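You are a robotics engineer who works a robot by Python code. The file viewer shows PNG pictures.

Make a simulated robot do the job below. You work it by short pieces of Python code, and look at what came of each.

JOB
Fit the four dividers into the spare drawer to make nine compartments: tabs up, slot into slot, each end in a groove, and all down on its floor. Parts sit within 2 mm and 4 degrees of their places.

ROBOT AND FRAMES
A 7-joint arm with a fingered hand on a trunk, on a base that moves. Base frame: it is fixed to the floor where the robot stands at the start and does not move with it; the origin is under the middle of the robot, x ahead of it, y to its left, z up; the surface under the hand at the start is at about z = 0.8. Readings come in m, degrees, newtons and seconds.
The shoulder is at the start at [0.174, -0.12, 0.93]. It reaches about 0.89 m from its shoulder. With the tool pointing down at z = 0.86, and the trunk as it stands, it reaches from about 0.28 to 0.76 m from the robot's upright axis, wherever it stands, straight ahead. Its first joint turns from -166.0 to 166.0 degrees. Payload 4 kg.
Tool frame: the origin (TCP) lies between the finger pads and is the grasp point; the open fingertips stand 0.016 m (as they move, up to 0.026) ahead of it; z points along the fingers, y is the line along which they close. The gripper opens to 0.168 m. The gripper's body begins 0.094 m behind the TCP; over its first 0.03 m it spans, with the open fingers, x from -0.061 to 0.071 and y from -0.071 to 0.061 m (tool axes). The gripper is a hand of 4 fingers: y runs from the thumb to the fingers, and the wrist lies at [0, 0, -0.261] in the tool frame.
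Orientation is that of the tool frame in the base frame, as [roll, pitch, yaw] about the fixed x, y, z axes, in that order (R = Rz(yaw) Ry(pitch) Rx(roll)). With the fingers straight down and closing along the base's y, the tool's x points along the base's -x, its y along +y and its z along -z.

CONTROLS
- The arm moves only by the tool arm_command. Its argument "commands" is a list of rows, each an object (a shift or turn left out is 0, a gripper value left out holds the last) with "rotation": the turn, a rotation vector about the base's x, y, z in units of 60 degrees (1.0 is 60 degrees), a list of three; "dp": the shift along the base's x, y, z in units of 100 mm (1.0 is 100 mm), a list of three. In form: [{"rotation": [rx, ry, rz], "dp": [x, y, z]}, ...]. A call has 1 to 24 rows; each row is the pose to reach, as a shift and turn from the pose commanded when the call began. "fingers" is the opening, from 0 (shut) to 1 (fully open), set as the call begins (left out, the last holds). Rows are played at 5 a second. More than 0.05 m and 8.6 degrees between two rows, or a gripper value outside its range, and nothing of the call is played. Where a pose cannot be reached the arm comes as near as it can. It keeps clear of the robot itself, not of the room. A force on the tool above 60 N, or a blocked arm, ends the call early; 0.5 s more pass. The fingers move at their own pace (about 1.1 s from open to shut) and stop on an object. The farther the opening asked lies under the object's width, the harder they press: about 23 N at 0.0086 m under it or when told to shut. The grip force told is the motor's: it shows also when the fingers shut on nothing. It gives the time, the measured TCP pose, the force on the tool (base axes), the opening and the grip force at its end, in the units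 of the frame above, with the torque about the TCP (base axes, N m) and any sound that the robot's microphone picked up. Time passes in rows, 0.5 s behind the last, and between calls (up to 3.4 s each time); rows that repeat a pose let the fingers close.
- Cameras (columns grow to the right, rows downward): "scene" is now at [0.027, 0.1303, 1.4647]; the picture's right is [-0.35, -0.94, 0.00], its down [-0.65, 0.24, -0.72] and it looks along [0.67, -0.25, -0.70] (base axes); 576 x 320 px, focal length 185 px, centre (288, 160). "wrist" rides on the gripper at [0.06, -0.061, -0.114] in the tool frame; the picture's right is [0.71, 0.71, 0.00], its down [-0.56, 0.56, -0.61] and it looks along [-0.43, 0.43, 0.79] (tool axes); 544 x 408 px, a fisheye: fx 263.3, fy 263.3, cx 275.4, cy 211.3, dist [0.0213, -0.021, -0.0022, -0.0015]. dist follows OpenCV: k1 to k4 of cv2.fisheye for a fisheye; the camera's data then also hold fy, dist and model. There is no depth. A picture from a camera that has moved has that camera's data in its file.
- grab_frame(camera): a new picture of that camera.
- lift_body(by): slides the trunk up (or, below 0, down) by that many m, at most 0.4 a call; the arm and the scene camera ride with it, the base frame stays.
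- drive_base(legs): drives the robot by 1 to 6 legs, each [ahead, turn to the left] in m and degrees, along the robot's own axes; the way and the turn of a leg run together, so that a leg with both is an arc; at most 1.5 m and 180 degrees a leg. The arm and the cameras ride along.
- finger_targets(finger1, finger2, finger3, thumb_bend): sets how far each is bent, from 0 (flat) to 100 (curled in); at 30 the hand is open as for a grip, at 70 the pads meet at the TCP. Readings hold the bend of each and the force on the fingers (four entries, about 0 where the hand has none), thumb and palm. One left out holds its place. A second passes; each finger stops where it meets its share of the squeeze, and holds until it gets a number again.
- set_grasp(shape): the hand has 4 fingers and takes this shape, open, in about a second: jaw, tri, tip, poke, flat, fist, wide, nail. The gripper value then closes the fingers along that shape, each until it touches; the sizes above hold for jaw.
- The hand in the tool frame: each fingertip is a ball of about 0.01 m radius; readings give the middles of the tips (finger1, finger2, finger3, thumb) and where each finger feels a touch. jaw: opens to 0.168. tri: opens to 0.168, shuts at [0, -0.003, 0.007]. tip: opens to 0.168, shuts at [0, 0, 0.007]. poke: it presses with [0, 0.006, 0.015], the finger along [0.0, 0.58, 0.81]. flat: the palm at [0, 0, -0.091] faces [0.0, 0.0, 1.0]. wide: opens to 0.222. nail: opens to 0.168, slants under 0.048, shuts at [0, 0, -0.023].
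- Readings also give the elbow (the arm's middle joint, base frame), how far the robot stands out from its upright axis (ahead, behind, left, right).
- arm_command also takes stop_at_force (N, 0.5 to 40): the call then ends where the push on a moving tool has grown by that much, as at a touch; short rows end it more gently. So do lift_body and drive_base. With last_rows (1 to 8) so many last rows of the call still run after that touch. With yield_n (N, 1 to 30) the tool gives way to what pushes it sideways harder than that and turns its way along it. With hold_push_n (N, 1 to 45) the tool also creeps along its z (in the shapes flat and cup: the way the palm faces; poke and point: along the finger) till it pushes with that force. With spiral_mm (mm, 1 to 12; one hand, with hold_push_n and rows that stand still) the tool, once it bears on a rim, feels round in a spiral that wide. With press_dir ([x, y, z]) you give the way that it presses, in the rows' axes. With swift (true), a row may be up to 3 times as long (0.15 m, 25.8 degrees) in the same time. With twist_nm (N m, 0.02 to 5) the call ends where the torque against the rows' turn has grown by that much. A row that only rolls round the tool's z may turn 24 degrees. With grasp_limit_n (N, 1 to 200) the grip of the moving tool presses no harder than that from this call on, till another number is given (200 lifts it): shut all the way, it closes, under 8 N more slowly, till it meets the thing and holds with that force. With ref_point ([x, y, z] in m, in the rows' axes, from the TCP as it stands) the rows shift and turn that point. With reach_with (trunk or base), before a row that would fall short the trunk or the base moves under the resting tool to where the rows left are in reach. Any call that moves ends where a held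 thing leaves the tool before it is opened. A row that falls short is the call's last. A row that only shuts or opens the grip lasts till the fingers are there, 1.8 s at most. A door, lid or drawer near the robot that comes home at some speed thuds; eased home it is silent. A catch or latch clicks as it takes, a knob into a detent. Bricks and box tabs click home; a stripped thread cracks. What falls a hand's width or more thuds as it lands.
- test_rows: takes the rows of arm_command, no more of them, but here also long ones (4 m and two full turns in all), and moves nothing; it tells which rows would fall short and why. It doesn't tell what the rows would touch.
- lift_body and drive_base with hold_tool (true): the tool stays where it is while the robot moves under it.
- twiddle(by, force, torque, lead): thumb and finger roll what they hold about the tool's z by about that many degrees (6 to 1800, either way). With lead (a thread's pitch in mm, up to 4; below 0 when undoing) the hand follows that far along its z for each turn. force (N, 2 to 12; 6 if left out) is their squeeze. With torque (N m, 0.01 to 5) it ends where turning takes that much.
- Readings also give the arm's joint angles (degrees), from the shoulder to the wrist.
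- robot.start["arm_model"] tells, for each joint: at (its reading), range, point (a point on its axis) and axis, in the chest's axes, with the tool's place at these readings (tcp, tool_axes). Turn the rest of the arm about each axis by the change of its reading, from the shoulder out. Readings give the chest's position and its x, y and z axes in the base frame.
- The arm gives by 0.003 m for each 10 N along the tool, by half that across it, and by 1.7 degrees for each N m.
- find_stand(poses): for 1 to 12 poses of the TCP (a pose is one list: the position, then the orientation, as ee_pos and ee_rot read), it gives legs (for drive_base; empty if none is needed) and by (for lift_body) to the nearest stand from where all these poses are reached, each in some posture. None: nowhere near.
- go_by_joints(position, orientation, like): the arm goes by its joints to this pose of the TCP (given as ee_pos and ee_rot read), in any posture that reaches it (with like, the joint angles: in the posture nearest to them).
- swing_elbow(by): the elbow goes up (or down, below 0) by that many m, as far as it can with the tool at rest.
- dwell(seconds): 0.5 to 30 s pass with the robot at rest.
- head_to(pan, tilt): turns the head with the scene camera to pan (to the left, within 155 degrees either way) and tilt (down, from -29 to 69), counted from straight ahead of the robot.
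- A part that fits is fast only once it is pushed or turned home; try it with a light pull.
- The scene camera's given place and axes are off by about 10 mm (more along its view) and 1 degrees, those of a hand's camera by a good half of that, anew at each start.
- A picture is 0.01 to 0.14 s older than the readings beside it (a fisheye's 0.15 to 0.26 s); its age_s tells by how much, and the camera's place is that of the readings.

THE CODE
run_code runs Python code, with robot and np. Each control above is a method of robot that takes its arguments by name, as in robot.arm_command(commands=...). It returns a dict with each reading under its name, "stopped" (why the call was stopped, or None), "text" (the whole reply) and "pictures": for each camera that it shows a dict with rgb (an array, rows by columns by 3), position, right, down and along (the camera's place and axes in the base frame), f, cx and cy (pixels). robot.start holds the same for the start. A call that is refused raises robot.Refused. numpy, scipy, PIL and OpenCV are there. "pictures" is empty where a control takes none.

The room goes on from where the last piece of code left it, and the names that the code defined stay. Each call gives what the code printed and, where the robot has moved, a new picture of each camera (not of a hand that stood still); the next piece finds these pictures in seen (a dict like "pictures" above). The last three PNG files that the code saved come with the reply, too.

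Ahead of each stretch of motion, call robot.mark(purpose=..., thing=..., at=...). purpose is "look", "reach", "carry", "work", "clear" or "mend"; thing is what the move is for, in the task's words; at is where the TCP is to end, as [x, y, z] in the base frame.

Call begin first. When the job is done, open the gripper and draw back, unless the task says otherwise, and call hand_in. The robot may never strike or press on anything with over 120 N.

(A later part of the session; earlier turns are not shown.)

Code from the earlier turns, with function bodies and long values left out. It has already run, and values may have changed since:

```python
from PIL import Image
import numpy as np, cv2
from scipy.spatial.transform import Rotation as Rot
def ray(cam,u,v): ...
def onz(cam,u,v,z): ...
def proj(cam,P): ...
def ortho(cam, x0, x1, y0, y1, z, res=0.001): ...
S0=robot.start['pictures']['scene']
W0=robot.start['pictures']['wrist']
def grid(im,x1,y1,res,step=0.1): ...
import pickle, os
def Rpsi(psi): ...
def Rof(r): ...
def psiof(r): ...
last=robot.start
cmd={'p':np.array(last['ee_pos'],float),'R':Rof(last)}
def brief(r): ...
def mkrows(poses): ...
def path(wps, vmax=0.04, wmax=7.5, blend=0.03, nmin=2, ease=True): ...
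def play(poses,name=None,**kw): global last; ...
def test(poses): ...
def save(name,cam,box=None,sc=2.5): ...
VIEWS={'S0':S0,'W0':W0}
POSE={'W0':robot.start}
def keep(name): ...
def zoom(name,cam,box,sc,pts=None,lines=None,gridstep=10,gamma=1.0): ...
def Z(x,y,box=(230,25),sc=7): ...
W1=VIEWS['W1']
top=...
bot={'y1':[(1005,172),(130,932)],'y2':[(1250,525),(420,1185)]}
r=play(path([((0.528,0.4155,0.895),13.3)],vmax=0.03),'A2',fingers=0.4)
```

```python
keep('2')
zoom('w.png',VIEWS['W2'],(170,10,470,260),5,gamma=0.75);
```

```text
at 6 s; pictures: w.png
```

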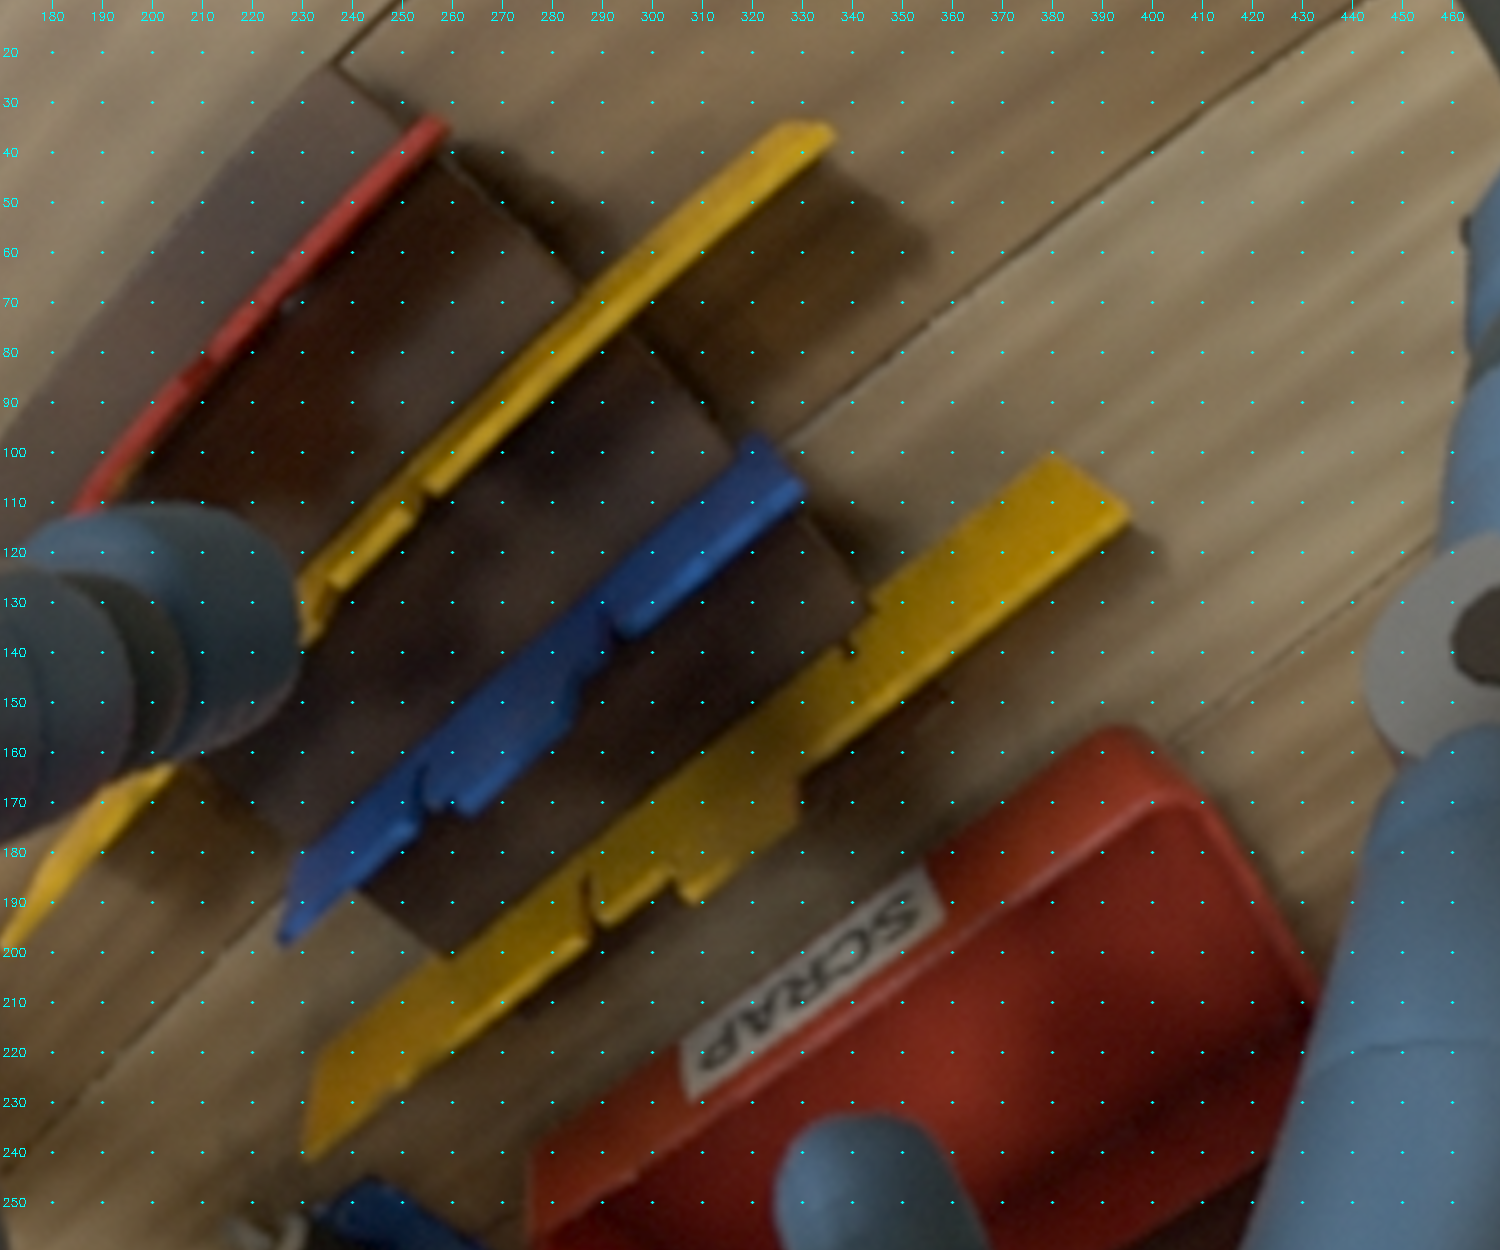

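```python
def camR(cam): return np.array([cam['right'],cam['down'],cam['along']]).T
for k in ('W0','W1','W2'):
    c=VIEWS[k]; r=POSE[k]; R=Rof(r)
    print(k,(R.T@(c['position']-np.array(r['ee_pos']))).round(4),(R.T@camR(c)).T.round(4).tolist())
g=robot.grab_frame(camera='wrist'); print(g['text']); print(g.keys())
```

```text
W0 [ 0.0592 -0.0608 -0.1161] [[0.7088, 0.7055, -0.0019], [-0.5572, 0.5582, -0.6148], [-0.4327, 0.4368, 0.7886]]
W1 [ 0.0616 -0.0593 -0.1145] [[0.7062, 0.708, -0.0004], [-0.558, 0.5562, -0.6159], [-0.4358, 0.4351, 0.7878]]
W2 [ 0.0608 -0.0596 -0.114 ] [[0.7077, 0.7065, -0.0004], [-0.5581, 0.5585, -0.6137], [-0.4332, 0.4346, 0.7895]]
taken
dict_keys(['stopped', 'text', 'taken', 'pictures'])
at 6 s; pictures: none, as the robot has not moved
```

```python
c=g['pictures']['wrist']; print({k:v for k,v in c.items() if k!='rgb'}); print({k:v for k,v in VIEWS['W2'].items() if k!='rgb'})
print(np.abs(c['rgb'].astype(int)-VIEWS['W2']['rgb']).mean())
C0=np.array([0.06,-0.061,-0.114])
Rm=np.mean([Rof(POSE[k]).T@camR(VIEWS[k]) for k in ('W0','W1','W2')],0); u_,_,v_=np.linalg.svd(Rm); RC0=u_@v_
print(RC0.T.round(4))
def mkcam(base,p,Rc):
    d=dict(base); d['position']=np.array(p); d['right'],d['down'],d['along']=Rc[:,0],Rc[:,1],Rc[:,2]; return d
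def ballout(cam,P,r):
    d=np.array(P)-cam['position']; L=np.linalg.norm(d); d/=L
    a=np.cross(d,[0,0,1.]); a/=np.linalg.norm(a); b=np.cross(d,a); s=r/L
    t=np.linspace(0,2*np.pi,60)
    return proj(cam,cam['position']+np.sqrt(1-s*s)*d+s*(np.outer(np.cos(t),a)+np.outer(np.sin(t),b)))
for k,fn in (('W0','a.png'),('W2','b.png')):
    tc=mkcam(VIEWS[k],C0,RC0)
    zoom(fn,tc,(60,20,530,330),3.2,lines=[ballout(tc,P,0.01) for P in POSE[k]['fingertips']],gamma=0.7,gridstep=20)
```

```text
{'position': array([0.4553, 0.4596, 1.0116]), 'right': array([0.5188, 0.8549, 0.0029]), 'down': array([ 0.674 , -0.4112,  0.6137]), 'along': array([ 0.5259, -0.3163, -0.7895]), 'f': 263.3, 'cx': 275.4, 'cy': 211.3, 'fy': 263.3, 'dist': array([ 0.0213, -0.021 , -0.0022, -0.0015]), 'model': 'fisheye', 'age_s': 0.217}
{'position': array([0.4553, 0.4596, 1.0116]), 'right': array([0.5188, 0.8549, 0.0029]), 'down': array([ 0.674 , -0.4112,  0.6137]), 'along': array([ 0.5259, -0.3163, -0.7895]), 'f': 263.3, 'cx': 275.4, 'cy': 211.3, 'fy': 263.3, 'dist': array([ 0.0213, -0.021 , -0.0022, -0.0015]), 'model': 'fisheye', 'age_s': 0.217}
2.350101223087274
[[ 0.7076  0.7066 -0.0009]
 [-0.5577  0.5576 -0.6148]
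 [-0.4339  0.4355  0.7887]]
at 6 s; pictures: a.png, b.png
```

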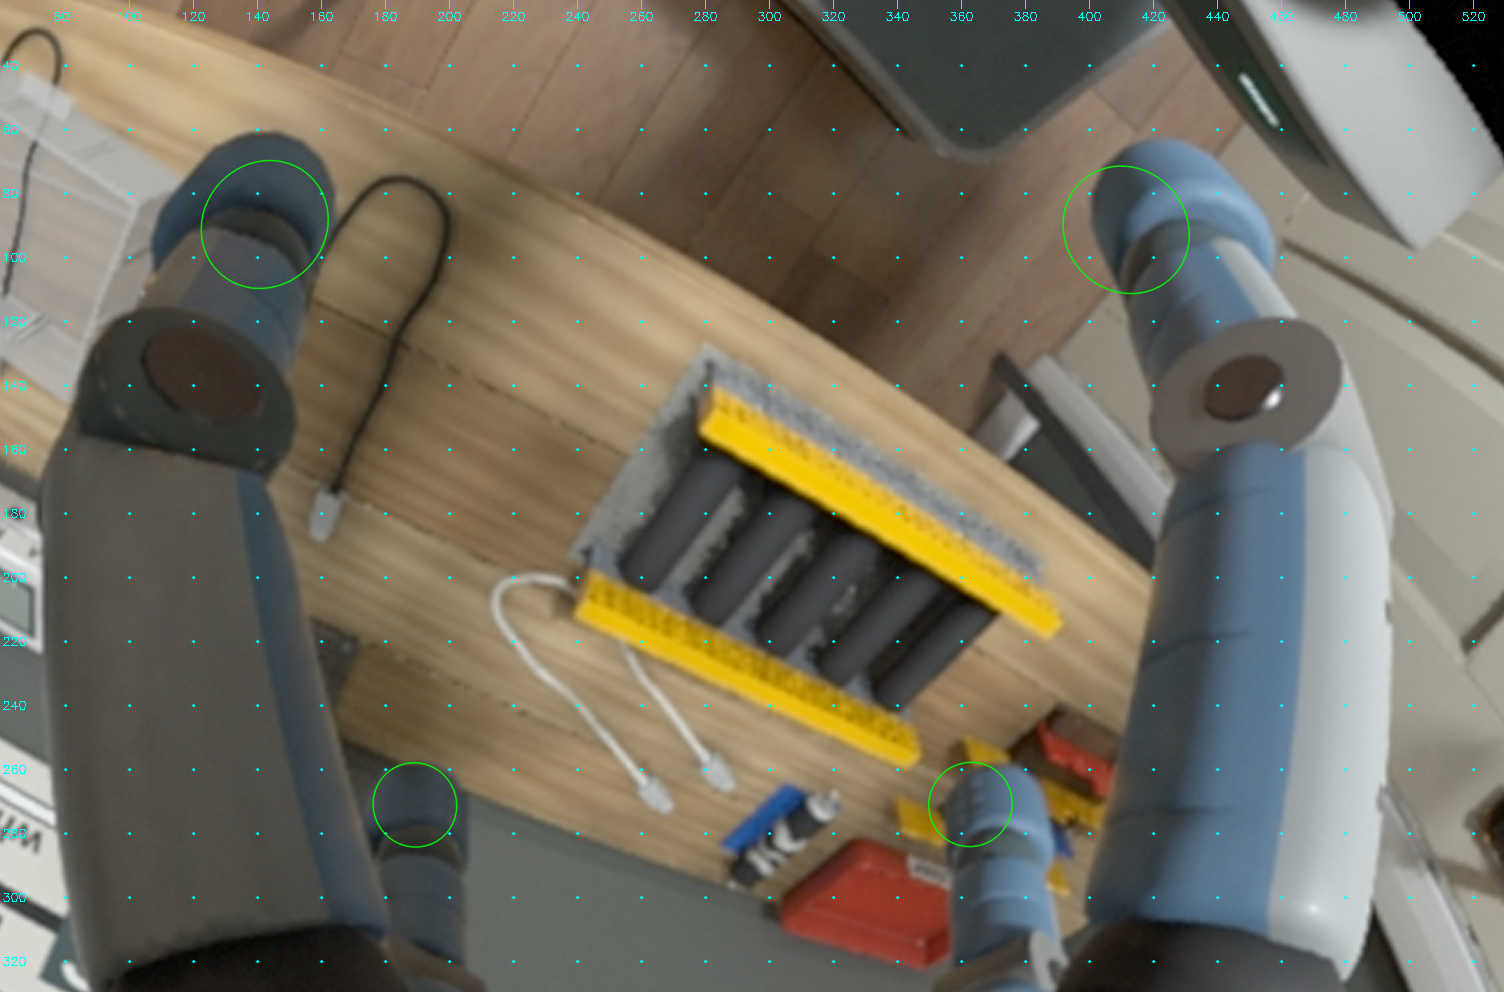

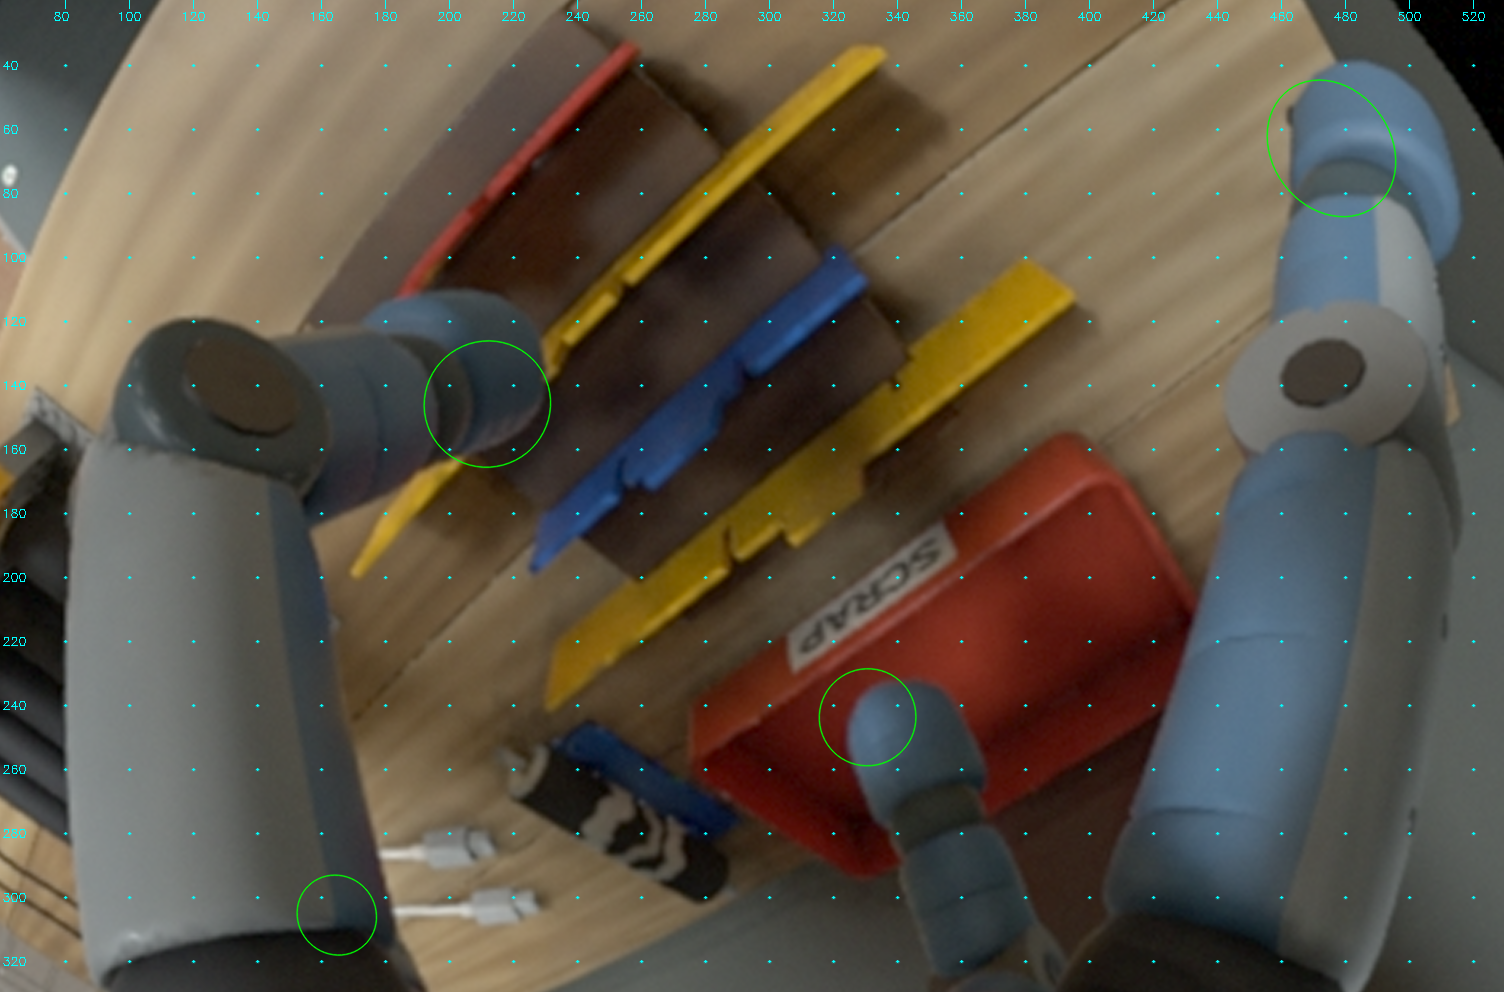

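```python
def tri(obs):
    A=np.zeros((3,3));b=np.zeros(3)
    for c,uv in obs:
        d=ray(c,*uv); M=np.eye(3)-np.outer(d,d); A+=M; b+=M@c['position']
    X=np.linalg.solve(A,b)
    return X,[np.round(proj(c,X)[0]-np.array(uv),1).tolist() for c,uv in obs]
W2=VIEWS['W2']
Z2=lambda x,y:Z(x,y,(170,10),5)
F={'blue L':((1042,550),(807,487)),'blue R':((453,1026),(282,948)),'y2 L':((1347,585),(1132,512)),'y2 R':((432,1290),(310,1162)),
'y1 L':((1090,202),(837,135)),'y2 botL':((1250,525),(1055,455)),'y2 botR':((420,1185),(318,1052)),'y2 tabR':((908,977),(693,905)),'blue tabR':((697,873),(470,817)),
'scrap1':((1100,962),(922,866)),'scrap2':((1138,1018),(946,917)),'scrap3':((850,1227),(690,1102)),'scrap4':((828,1170),(680,1042)),'rackcorner':((553,68),(330,68))}
for k,(a,b) in F.items():
    X,e=tri([(W1,Z(*a)),(W2,Z2(*b))]); print(k,X.round(4),e)
def planeview(cam,o,ang,s0,s1,z0,z1,res=0.0002):
    # vertical plane through o, horizontal dir e=(sin ang,-cos ang) ; seen from the robot: right = +s
    e=np.array([np.sin(np.radians(ang)),-np.cos(np.radians(ang)),0])
    ss=np.arange(s0,s1,res); zs=np.arange(z1,z0,-res)
    Zg,Sg=np.meshgrid(zs,ss,indexing='ij')
    P=np.array([o[0],o[1],0])+Sg[...,None]*e; P[...,2]=Zg
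    uv=proj(cam,P.reshape(-1,3)).reshape(Zg.shape+(2,)).astype(np.float32)
    im=cv2.remap(cam['rgb'],uv[...,0],uv[...,1],cv2.INTER_CUBIC)
    im=np.ascontiguousarray(((im/255.)**0.65*255).astype(np.uint8))
    for s_ in np.arange(np.ceil(s0/0.01)*0.01,s1,0.01):
        c=int(round((s_-s0)/res)); cv2.putText(im,'%d'%round(s_*1000),(c-10,12),0,0.4,(0,255,255),1)
        for z_ in np.arange(np.ceil(z0/0.01)*0.01,z1,0.01):
            r_=int(round((z1-z_)/res)); cv2.circle(im,(c,r_),1,(0,255,255),-1)
    for z_ in np.arange(np.ceil(z0/0.01)*0.01,z1,0.01):
        r_=int(round((z1-z_)/res)); cv2.putText(im,'%d'%round(z_*1000),(0,r_+4),0,0.4,(0,255,255),1)
    return im
```

```text
blue L [0.5138 0.4679 0.8402] [[-0.0, -0.1], [0.1, 0.1]]
blue R [0.5384 0.3633 0.8401] [[-0.1, -0.1], [0.1, 0.1]]
y2 L [0.536  0.5075 0.8446] [[-0.0, -0.0], [0.0, -0.0]]
y2 R [0.581  0.3361 0.8374] [[0.0, 0.1], [-0.0, -0.1]]
y1 L [0.4735 0.4934 0.8397] [[-0.1, 0.1], [0.1, -0.2]]
y2 botL [0.5377 0.5086 0.8097] [[0.0, 0.1], [0.0, -0.1]]
y2 botR [0.578  0.3366 0.8098] [[-0.3, -0.6], [0.4, 0.7]]
y2 tabR [0.5601 0.4252 0.8482] [[-0.0, 0.0], [0.0, -0.0]]
blue tabR [0.5298 0.4052 0.8493] [[-0.0, -0.0], [0.0, -0.0]]
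scrap1 [0.5961 0.458  0.8136] [[0.0, 0.1], [-0.0, -0.1]]
scrap2 [0.5985 0.4582 0.8282] [[-0.2, -0.4], [0.3, 0.5]]
scrap3 [0.6139 0.3999 0.8265] [[-0.1, -0.1], [0.1, 0.1]]
scrap4 [0.6131 0.4    0.8097] [[-0.2, -0.3], [0.2, 0.3]]
rackcorner [0.4311 0.4424 0.8102] [[-0.2, 0.6], [0.2, -0.8]]
at 6 s; pictures: none, as the robot has not moved
```

```python
zoom('a.png',VIEWS['W0'],(200,120,420,330),6.5,gamma=0.8)
zoom('b.png',VIEWS['W1'],(150,140,400,310),6,gamma=0.8)
zoom('c.png',VIEWS['W2'],(160,180,400,330),6,gamma=0.7);
```

```text
at 6 s; pictures: a.png, b.png, c.png
```

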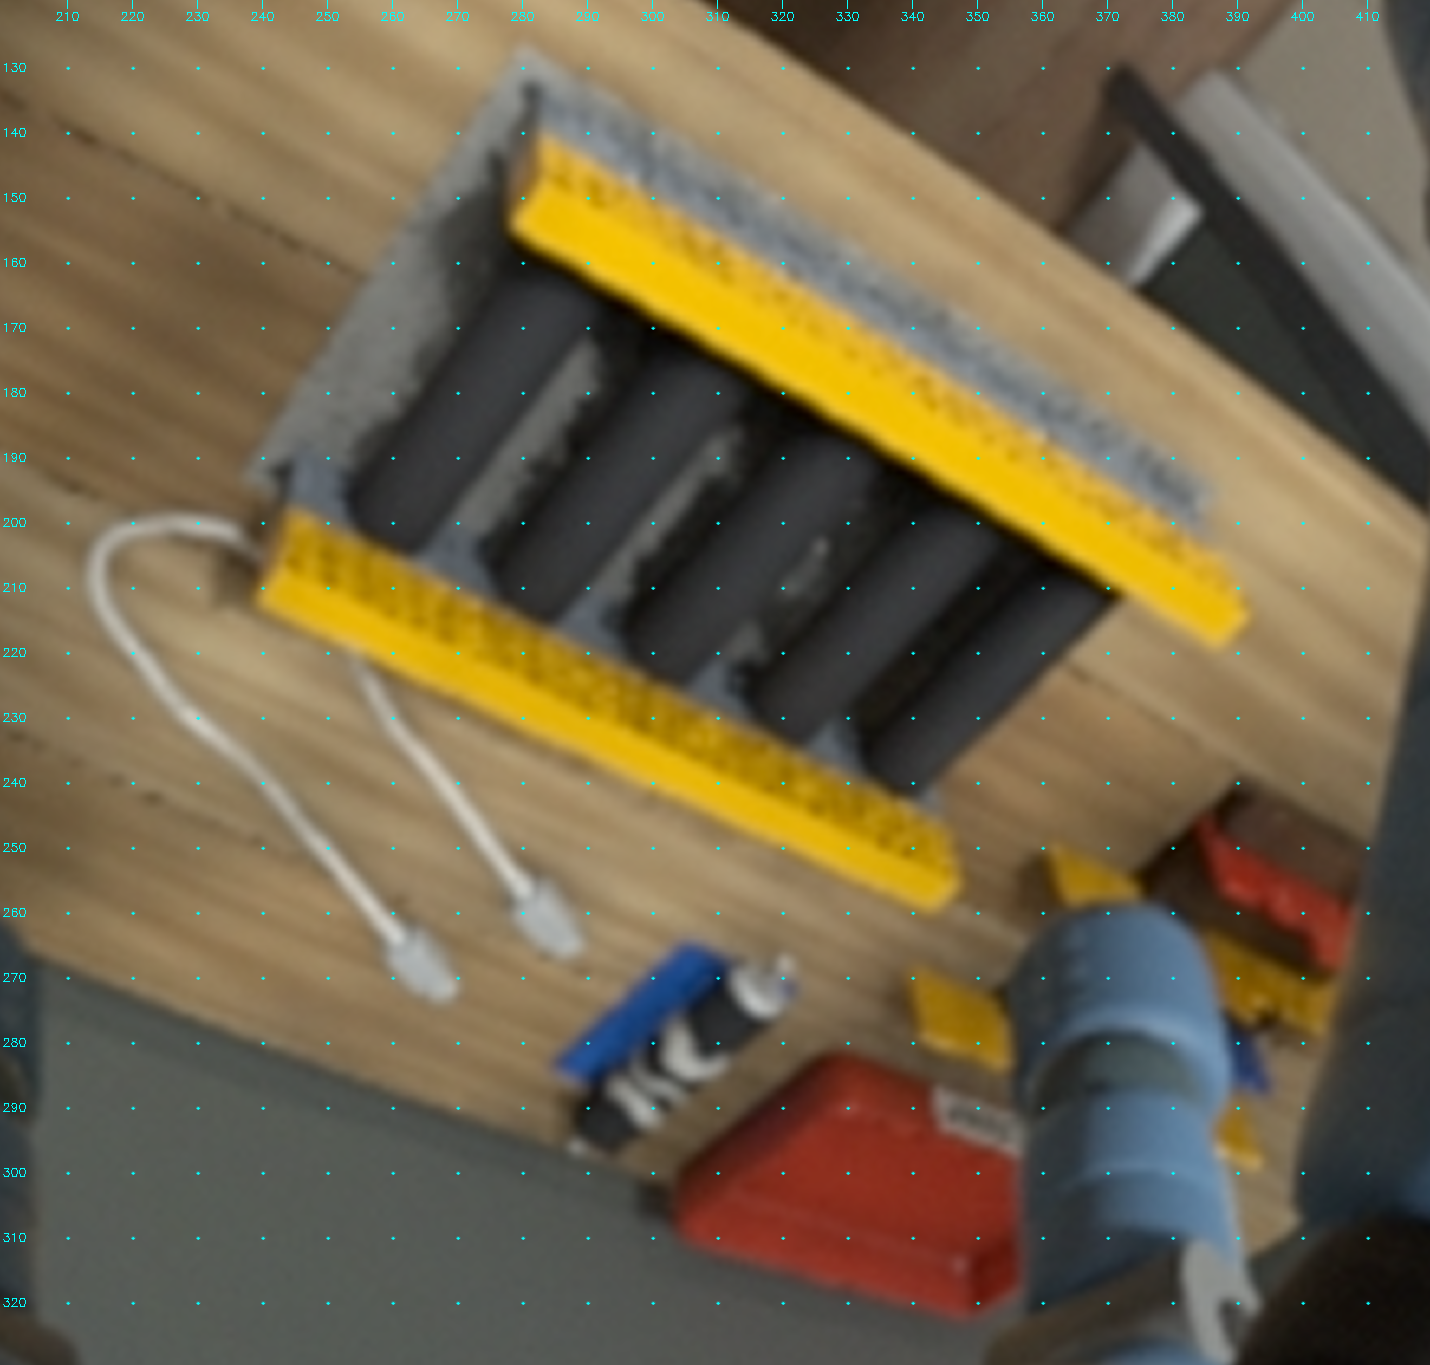

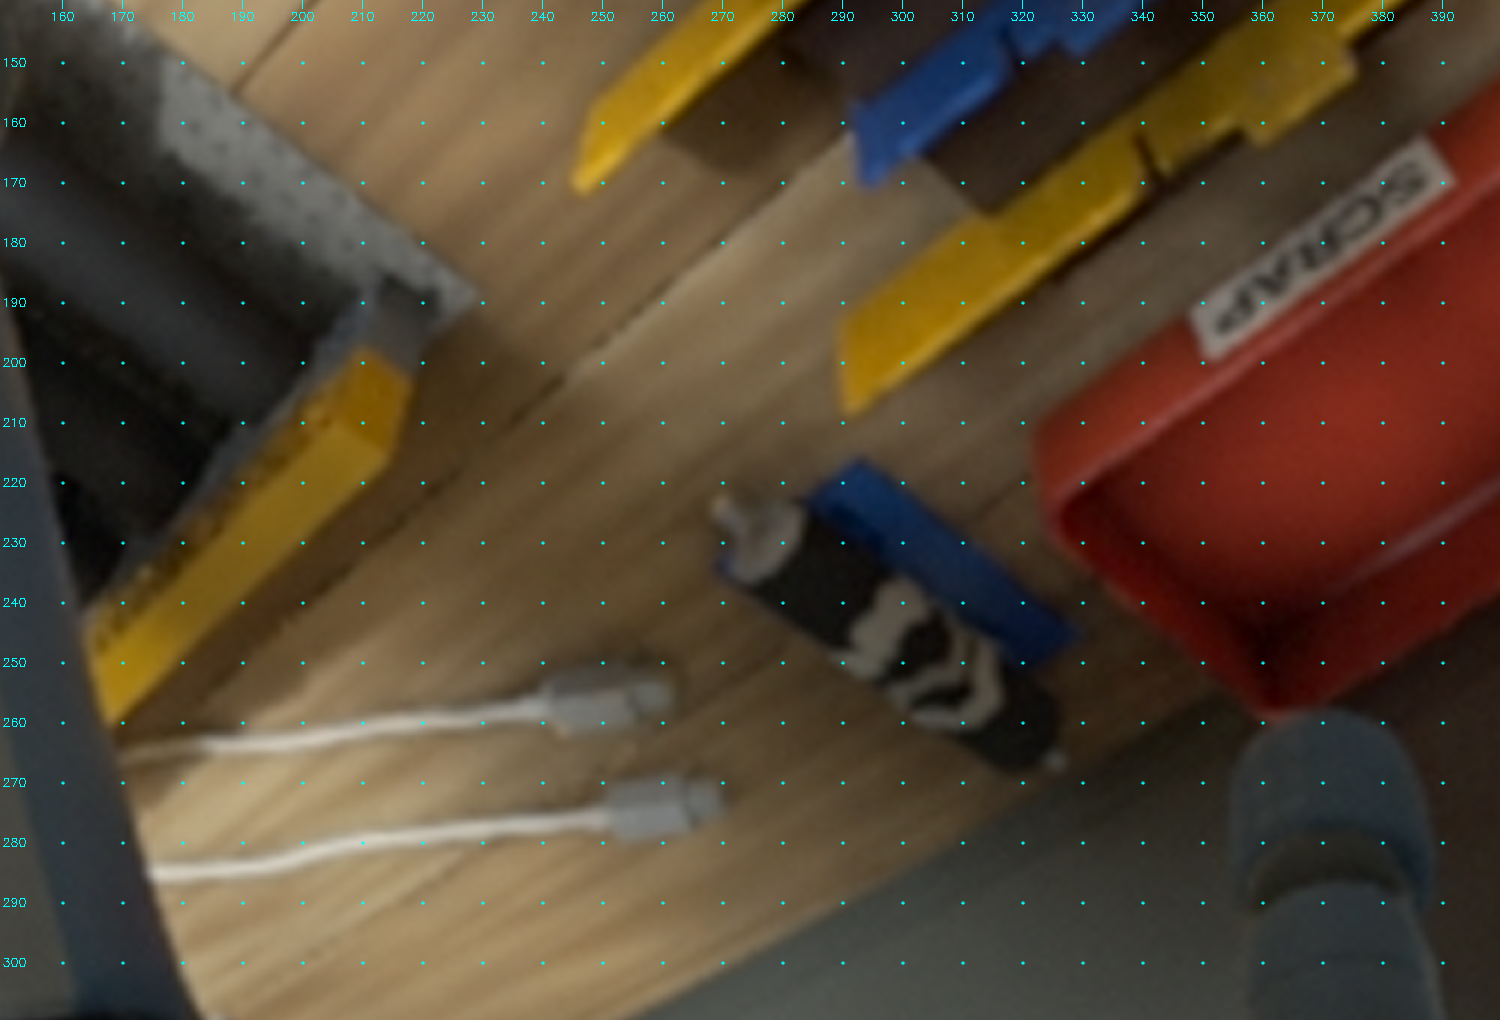

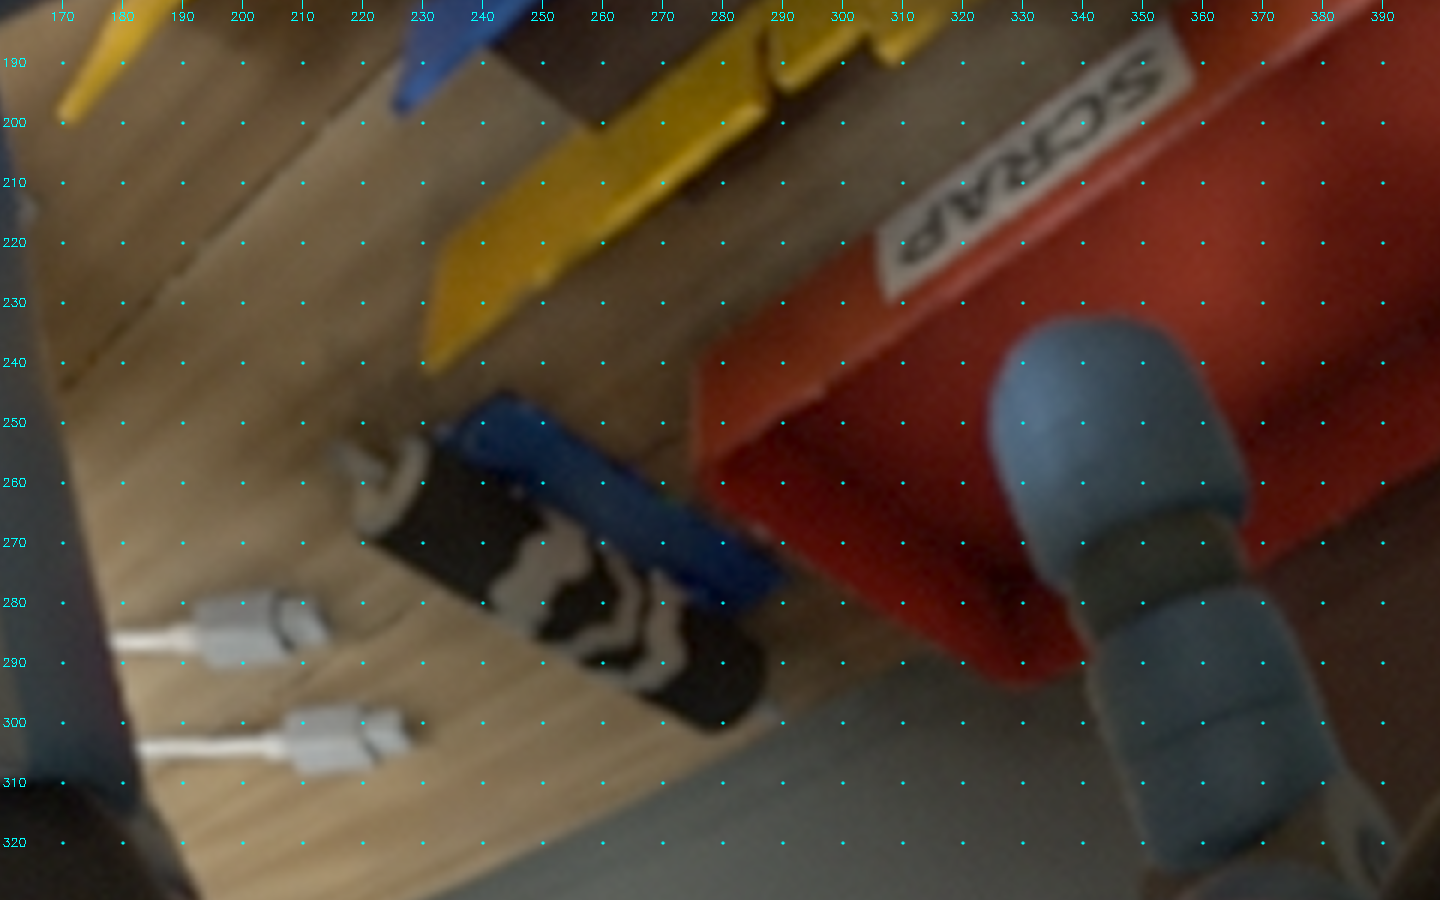

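```python
from scipy.optimize import least_squares
Za=lambda x,y:Z(x,y,(200,120),6.5); Zb=lambda x,y:Z(x,y,(150,140),6); Zc=lambda x,y:Z(x,y,(160,180),6)
OBS={}
for k,(a,b) in F.items():
    if k=='rackcorner': continue
    OBS[k]={'W1':Z(*a),'W2':Z2(*b)}
OBS['y2 R']['W0']=Za(918,1048); OBS['y2 botR']['W0']=Za(908,968); OBS['y2 L']['W0']=Za(1264,1166)
OBS['scrap4']['W0']=Za(930,1086); OBS['scrap3']['W0']=Za(940,1133)
OBS['y1 botR']={'W0':Za(1047,845),'W1':Z(130,932)}
OBS['y1 R']={'W1':Z(118,1034),'W2':Zc(66,126)}
OBS['plug1']={'W0':Za(546,918),'W1':Zb(603,700),'W2':Zc(258,628)}
OBS['plug2']={'W0':Za(420,963),'W1':Zb(661,806),'W2':Zc(346,739)}
OBS['railtop']={'W0':Za(935,913),'W1':Zb(392,462)}
OBS['railtop2']={'W0':Za(960,882),'W1':Zb(352,422)}
OBS['shaft']={'W0':Za(786,963),'W1':Zb(722,508),'W2':Zc(340,455)}
OBS['shaft2']={'W0':Za(577,1146),'W1':Zb(1056,760),'W2':Zc(768,712)}
def tcp0(k):
    # tool pose from the mean of the reading and the camera's stated pose
    r=POSE[k]; c=VIEWS[k]; R1=Rof(r); R2=camR(c)@RC0.T
    R=Rot.from_matrix(np.array([R1,R2])).mean().as_matrix()
    p=(np.array(r['ee_pos'])+c['position']-R@np.array([0.0605,-0.0605,-0.114]))/2
    return p,R
def toolcam(m,base=W0):
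    return mkcam(base,C0+m[:3],RC0@Rot.from_rotvec(m[3:6]).as_matrix())
def worldcam(k,m,d=np.zeros(6)):
    p,R=tcp0(k); p=p+d[:3]; R=Rot.from_rotvec(d[3:]).as_matrix()@R
    return mkcam(VIEWS[k],p+R@(C0+m[:3]),R@RC0@Rot.from_rotvec(m[3:6]).as_matrix())
def BA(OBS,views,extra=None,nextra=0,x0e=None,sp=0.0008,sr=0.1,spx=0.5):
    keys=list(OBS)
    X0=np.array([tri([(VIEWS[v],uv) for v,uv in OBS[k].items()])[0] for k in keys])
    nv=len(views)
    def unpack(x): return x[:6],x[6:6+6*nv].reshape(nv,6),x[6+6*nv:6+6*nv+3*len(keys)].reshape(-1,3),x[6+6*nv+3*len(keys):]
    def res(x):
        m,D,X,e=unpack(x); out=[m[:3]/0.003,m[3:]/np.radians(0.4),(D[:,:3]/sp).ravel(),(D[:,3:]/np.radians(sr)).ravel()]
        cams={v:worldcam(v,m,D[i]) for i,v in enumerate(views)}
        for v in views:
            idx=[i for i,k in enumerate(keys) if v in OBS[k]]
            if idx: out.append(((proj(cams[v],X[idx])-np.array([OBS[keys[i]][v] for i in idx]))/spx).ravel())
        if extra: out.append(extra(m,cams,dict(zip(keys,X)),e))
        return np.concatenate(out)
    x0=np.r_[np.zeros(6+6*nv),X0.ravel(),x0e if x0e is not None else []]
    s=least_squares(res,x0,x_scale=0.001,loss='soft_l1',f_scale=2)
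    m,D,X,e=unpack(s.x); cov=np.linalg.pinv(s.jac.T@s.jac); sd=np.sqrt(np.diag(cov))
    print('mount mm',(m[:3]*1e3).round(2),'deg',np.degrees(m[3:]).round(2),'sd',(sd[:3]*1e3).round(2),np.degrees(sd[3:6]).round(2),'cost',s.cost,len(s.fun)-len(x0))
    for i,v in enumerate(views): print(v,(D[i,:3]*1e3).round(2),np.degrees(D[i,3:]).round(2))
    return m,{v:worldcam(v,m,D[i]) for i,v in enumerate(views)},dict(zip(keys,X)),e,s
def ex(m,cams,X,e):
    o=[(X[k][2]-e[0])/0.0005 for k in ('blue L','blue R','y2 L','y2 R','y1 L','y1 R')]
    o+=[(X[k][2]-e[1])/0.0007 for k in ('y2 botL','y2 botR','y1 botR')]
    return np.array(o)
m,cams,X,e,s_=BA(OBS,['W0','W1','W2'],ex,2,[0.84,0.81])
for k in X: print(k,X[k].round(4))
zoom('a.png',VIEWS['W0'],(70,50,200,190),8,gamma=0.55); zoom('b.png',VIEWS['W0'],(370,50,500,190),8,gamma=0.8);
```

```text
mount mm [-2.3  -0.62 -0.01] deg [ 0.01 -0.12  0.22] sd [2.63 2.35 3.  ] [0.23 0.24 0.32] cost 16.13118896259296 46
W0 [0.1  0.07 0.15] [-0.   -0.01  0.01]
W1 [-0.14 -0.33  0.07] [ 0.01 -0.   -0.03]
W2 [ 0.03  0.25 -0.23] [0.01 0.   0.01]
blue L [0.5145 0.4648 0.8363]
blue R [0.5389 0.3582 0.8364]
y2 L [0.5394 0.5067 0.8364]
y2 R [0.5808 0.3316 0.8362]
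y1 L [0.4734 0.4909 0.8363]
y2 botL [0.5391 0.5063 0.8051]
y2 botR [0.5794 0.3308 0.8052]
y2 tabR [0.5612 0.4212 0.8451]
blue tabR [0.5301 0.4011 0.8464]
scrap1 [0.5983 0.4545 0.8095]
scrap2 [0.6005 0.4546 0.8242]
scrap3 [0.6145 0.3956 0.8245]
scrap4 [0.6154 0.3952 0.8051]
y1 botR [0.513  0.3157 0.8051]
y1 R [0.514  0.3157 0.8363]
plug1 [0.6464 0.225  0.8055]
plug2 [0.6911 0.2125 0.8051]
railtop [0.5326 0.2619 0.8544]
railtop2 [0.5226 0.2598 0.8517]
shaft [0.6025 0.2889 0.8152]
shaft2 [0.7179 0.3153 0.816 ]
at 6 s; pictures: a.png, b.png
```

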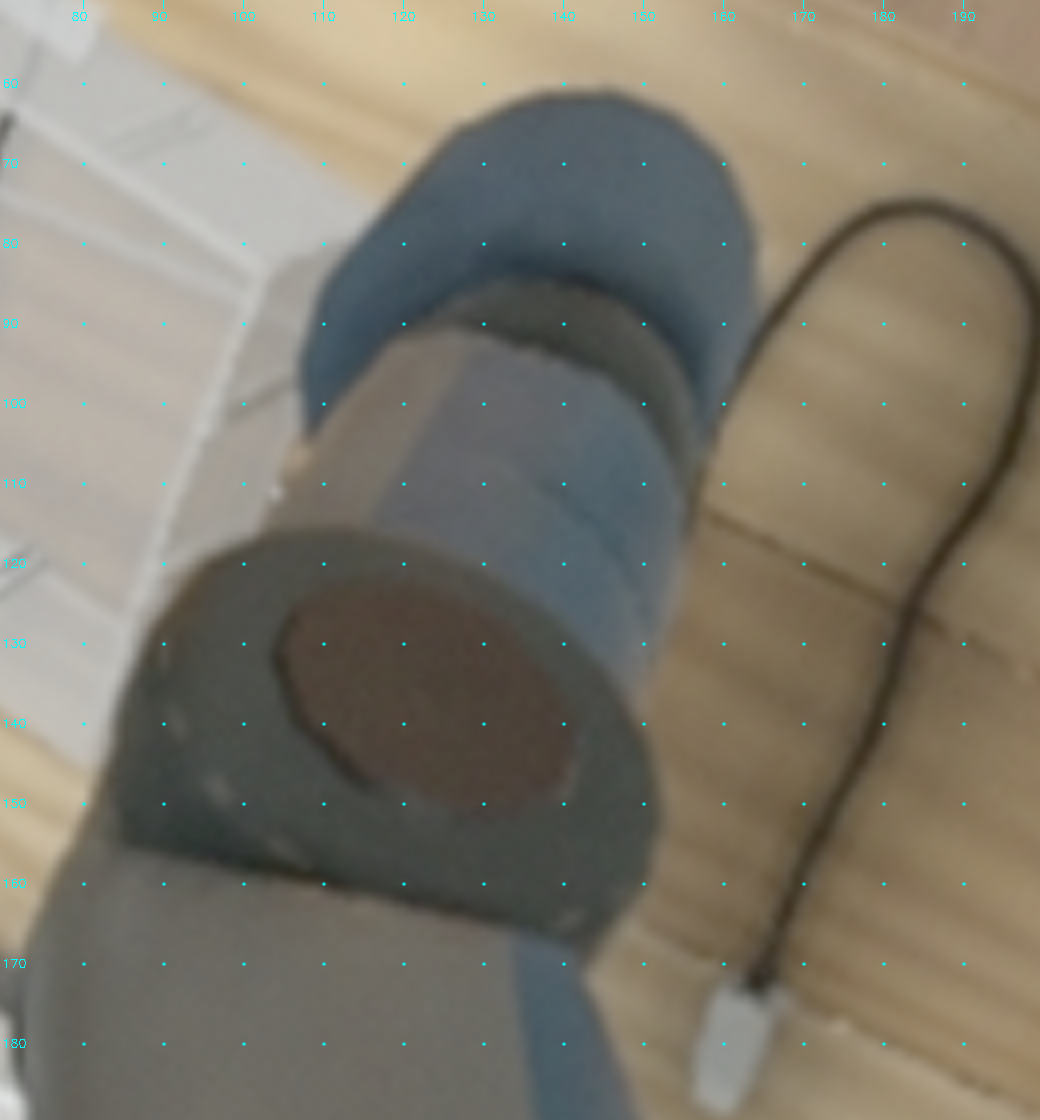

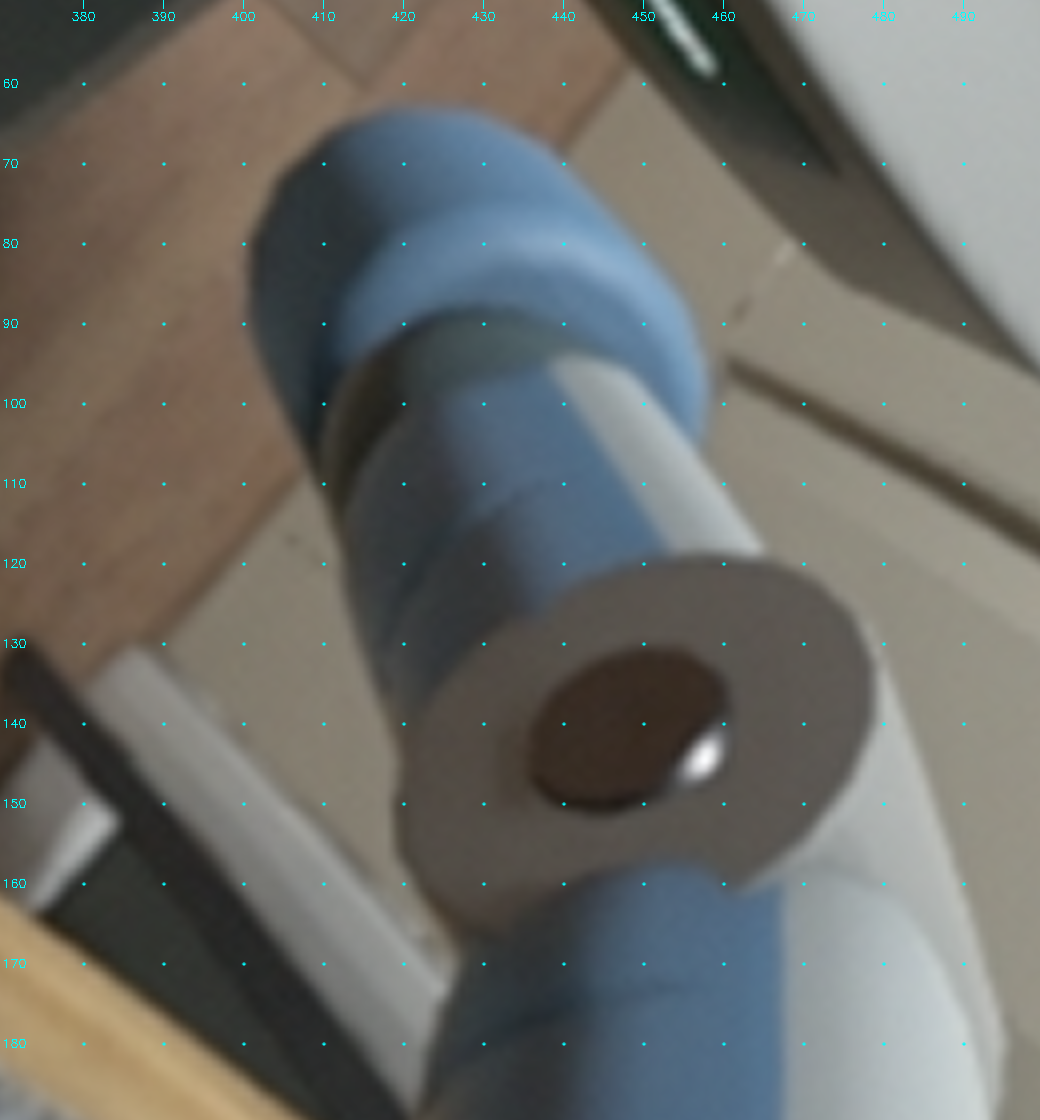

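```python
MOUNT=m.copy()
r=play(path([((0.5262,0.4122,0.867),13.0)],vmax=0.012,nmin=4),'A3',fingers=0.05)
print(r['fingertips'],r['bend'])
```

```text
t 7.2 stop None pos [0.5253, 0.4133, 0.8687] psi 13.20 zax [ 9.0e-04  3.8e-03 -1.0e+00] F [0.4, -0.3, -0.4] M [-0.03, -0.01, 0.02] gap 0.0115 ff 12.2 q [-21.9, -26.5, 37.3, 73.3, -0.3, 69.2, 35.4]
[[0.122, -0.0006, -0.0107], [0.0, 0.0091, 0.0027], [-0.1223, 0.0, -0.0109], [0.0004, -0.0091, 0.0048]] [6.0, 71.0, 6.0, 68.0]
at 7 s; pictures: scene, wrist
```

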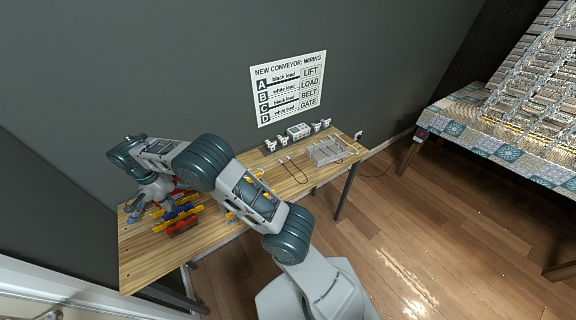

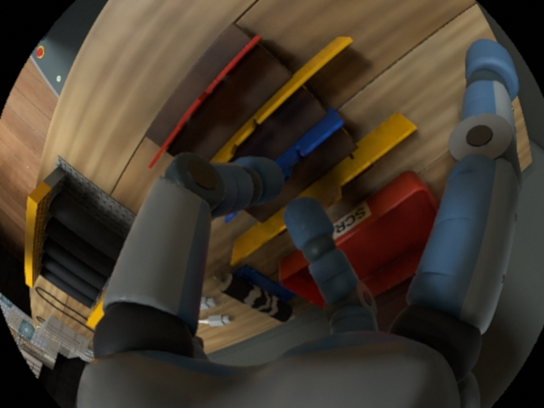

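```python
keep('3')
print(tcp0('W3')[0],last['ee_pos'],cmd['p'])
tc=toolcam(MOUNT,VIEWS['W3'])
zoom('w.png',tc,(190,100,400,280),7,gamma=0.65,lines=[ballout(tc,P,0.01) for P in np.array(last['fingertips'])[[1,3]]]);
```

```text
[0.52543371 0.41355614 0.86828773] [0.5253, 0.4133, 0.8687] [0.5262 0.4122 0.867 ]
at 7 s; pictures: w.png
```

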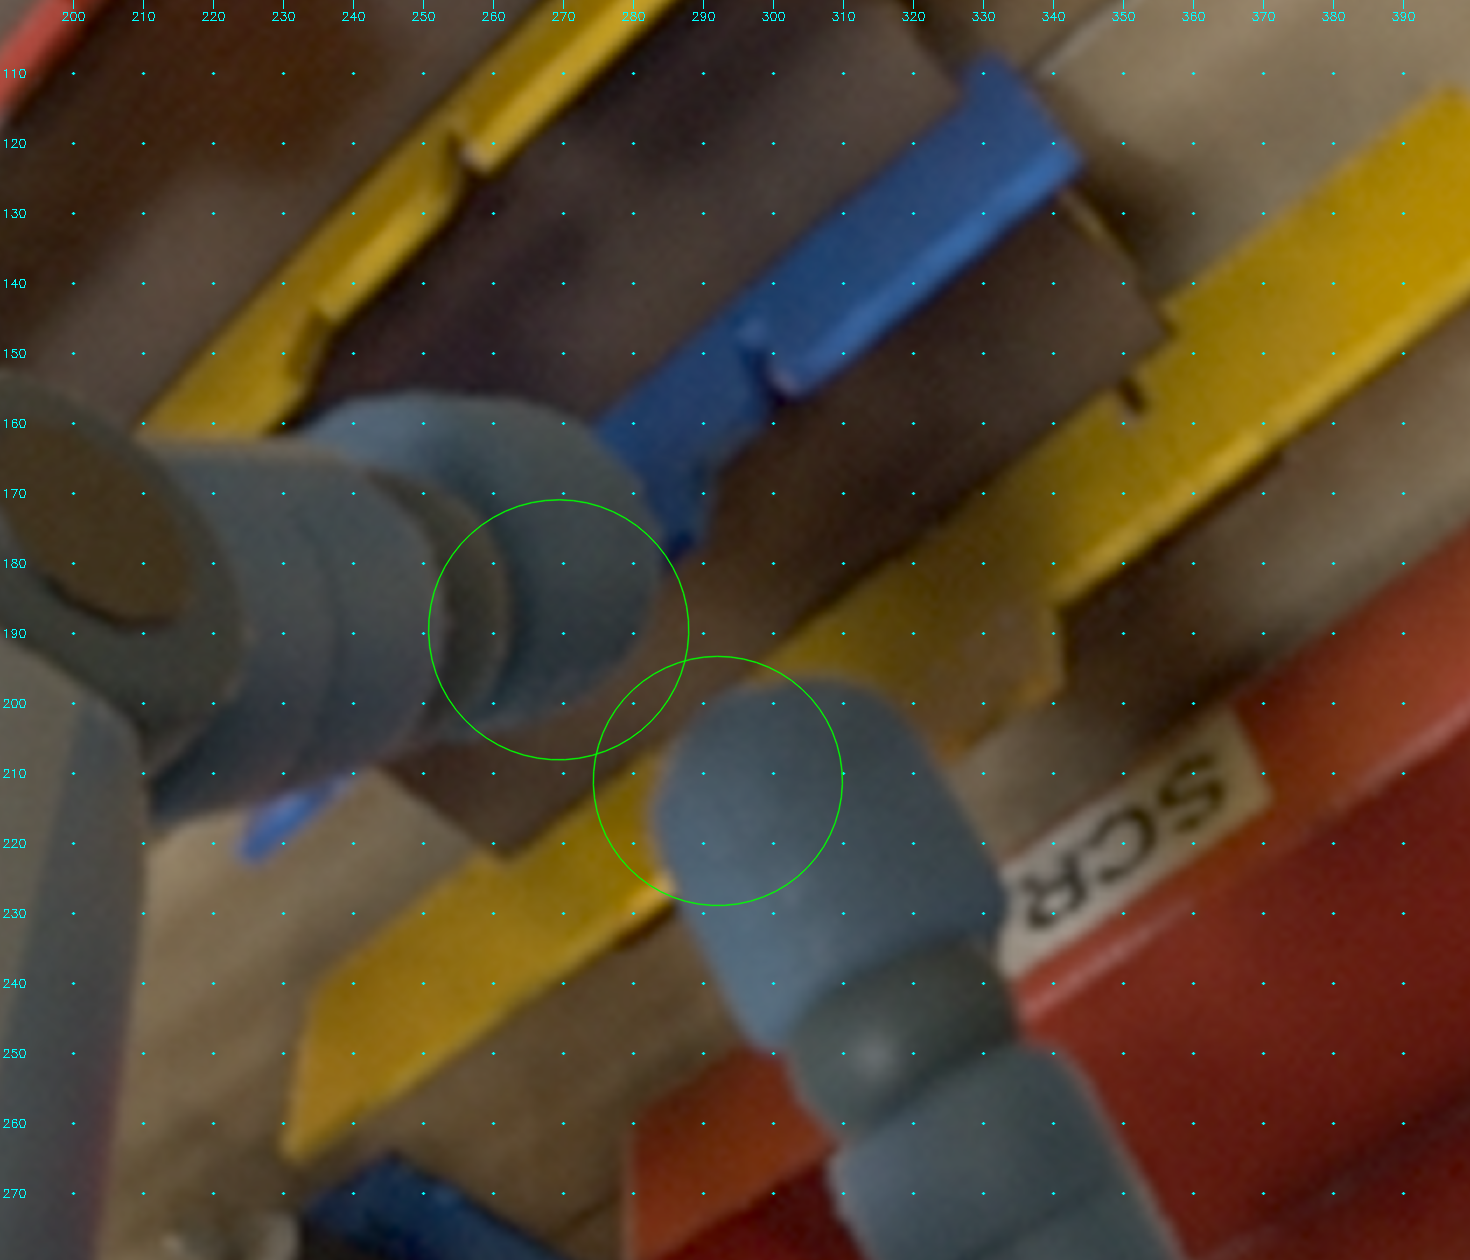

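```python
r=robot.dwell(seconds=0.5); print(r['text']); last=r
```

```text
time_s: 7.7
ee_pos: [0.5254, 0.4134, 0.8689]
ee_rot: [179.9, -0.2, 103.2]
contact_force: [0.6, -0.9, -0.4]
mean force: [0.15, -0.02, 0.18]
moment: [-0.01, 0.0, 0.0]
finger_gap: 0.0087
finger_force: 0.1
shape: tip
bend: [6.0, 69.0, 6.0, 68.0]
finger forces: [0.0, 0.0, 0.1, 0.1, 0.0, 0.0]
fingertips: [[0.122, -0.0006, -0.0107], [0.0005, 0.0118, 0.0062], [-0.1223, 0.0, -0.0109], [-0.0006, -0.013, 0.0051]]
joint angles: [-21.9, -26.5, 37.3, 73.3, -0.3, 69.2, 35.4]
elbow: [0.3381, 0.2022, 1.1964]
trunk travel left (down, up): [-0.494, 0.096]
robot x, y, heading: [0.0005, -0.0019, 0.0]
stands out: [0.59, 0.255, 0.548, 0.267]
chest position: [0.0015, 0.0008, 1.0088]
chest axes: [[1.0, 0.0, 0.0], [0.0, 1.0, -0.0002], [0.0, 0.0002, 1.0]]
head pan, tilt: [-20.6, 44.0]
at 8 s; pictures: scene, wrist
```

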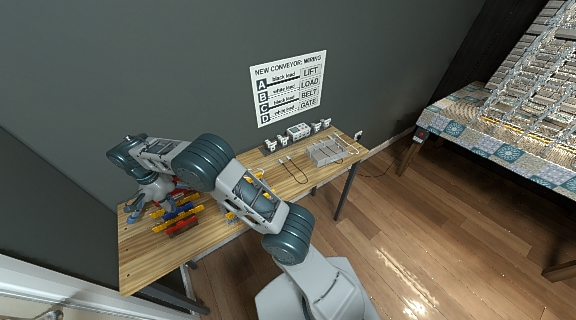

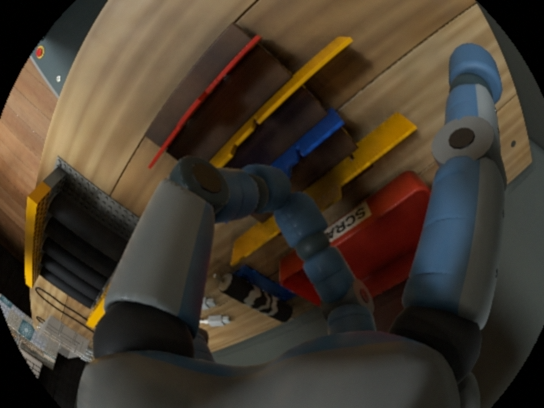

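```python
ims=[zoom(None,seen['wrist'],(190,120,360,280),4,gamma=0.65,lines=[ballout(tc,P,0.01) for P in np.array(last['fingertips'])[[1,3]]])]
fr=[]
for i in range(3):
    g=robot.grab_frame(camera='wrist')['pictures']['wrist']; fr.append(g)
    ims.append(zoom(None,g,(190,120,360,280),4,gamma=0.65))
Image.fromarray(np.vstack([np.hstack(ims[:2]),np.hstack(ims[2:])])).save('w.png')
```

```text
at 8 s; pictures: w.png
```

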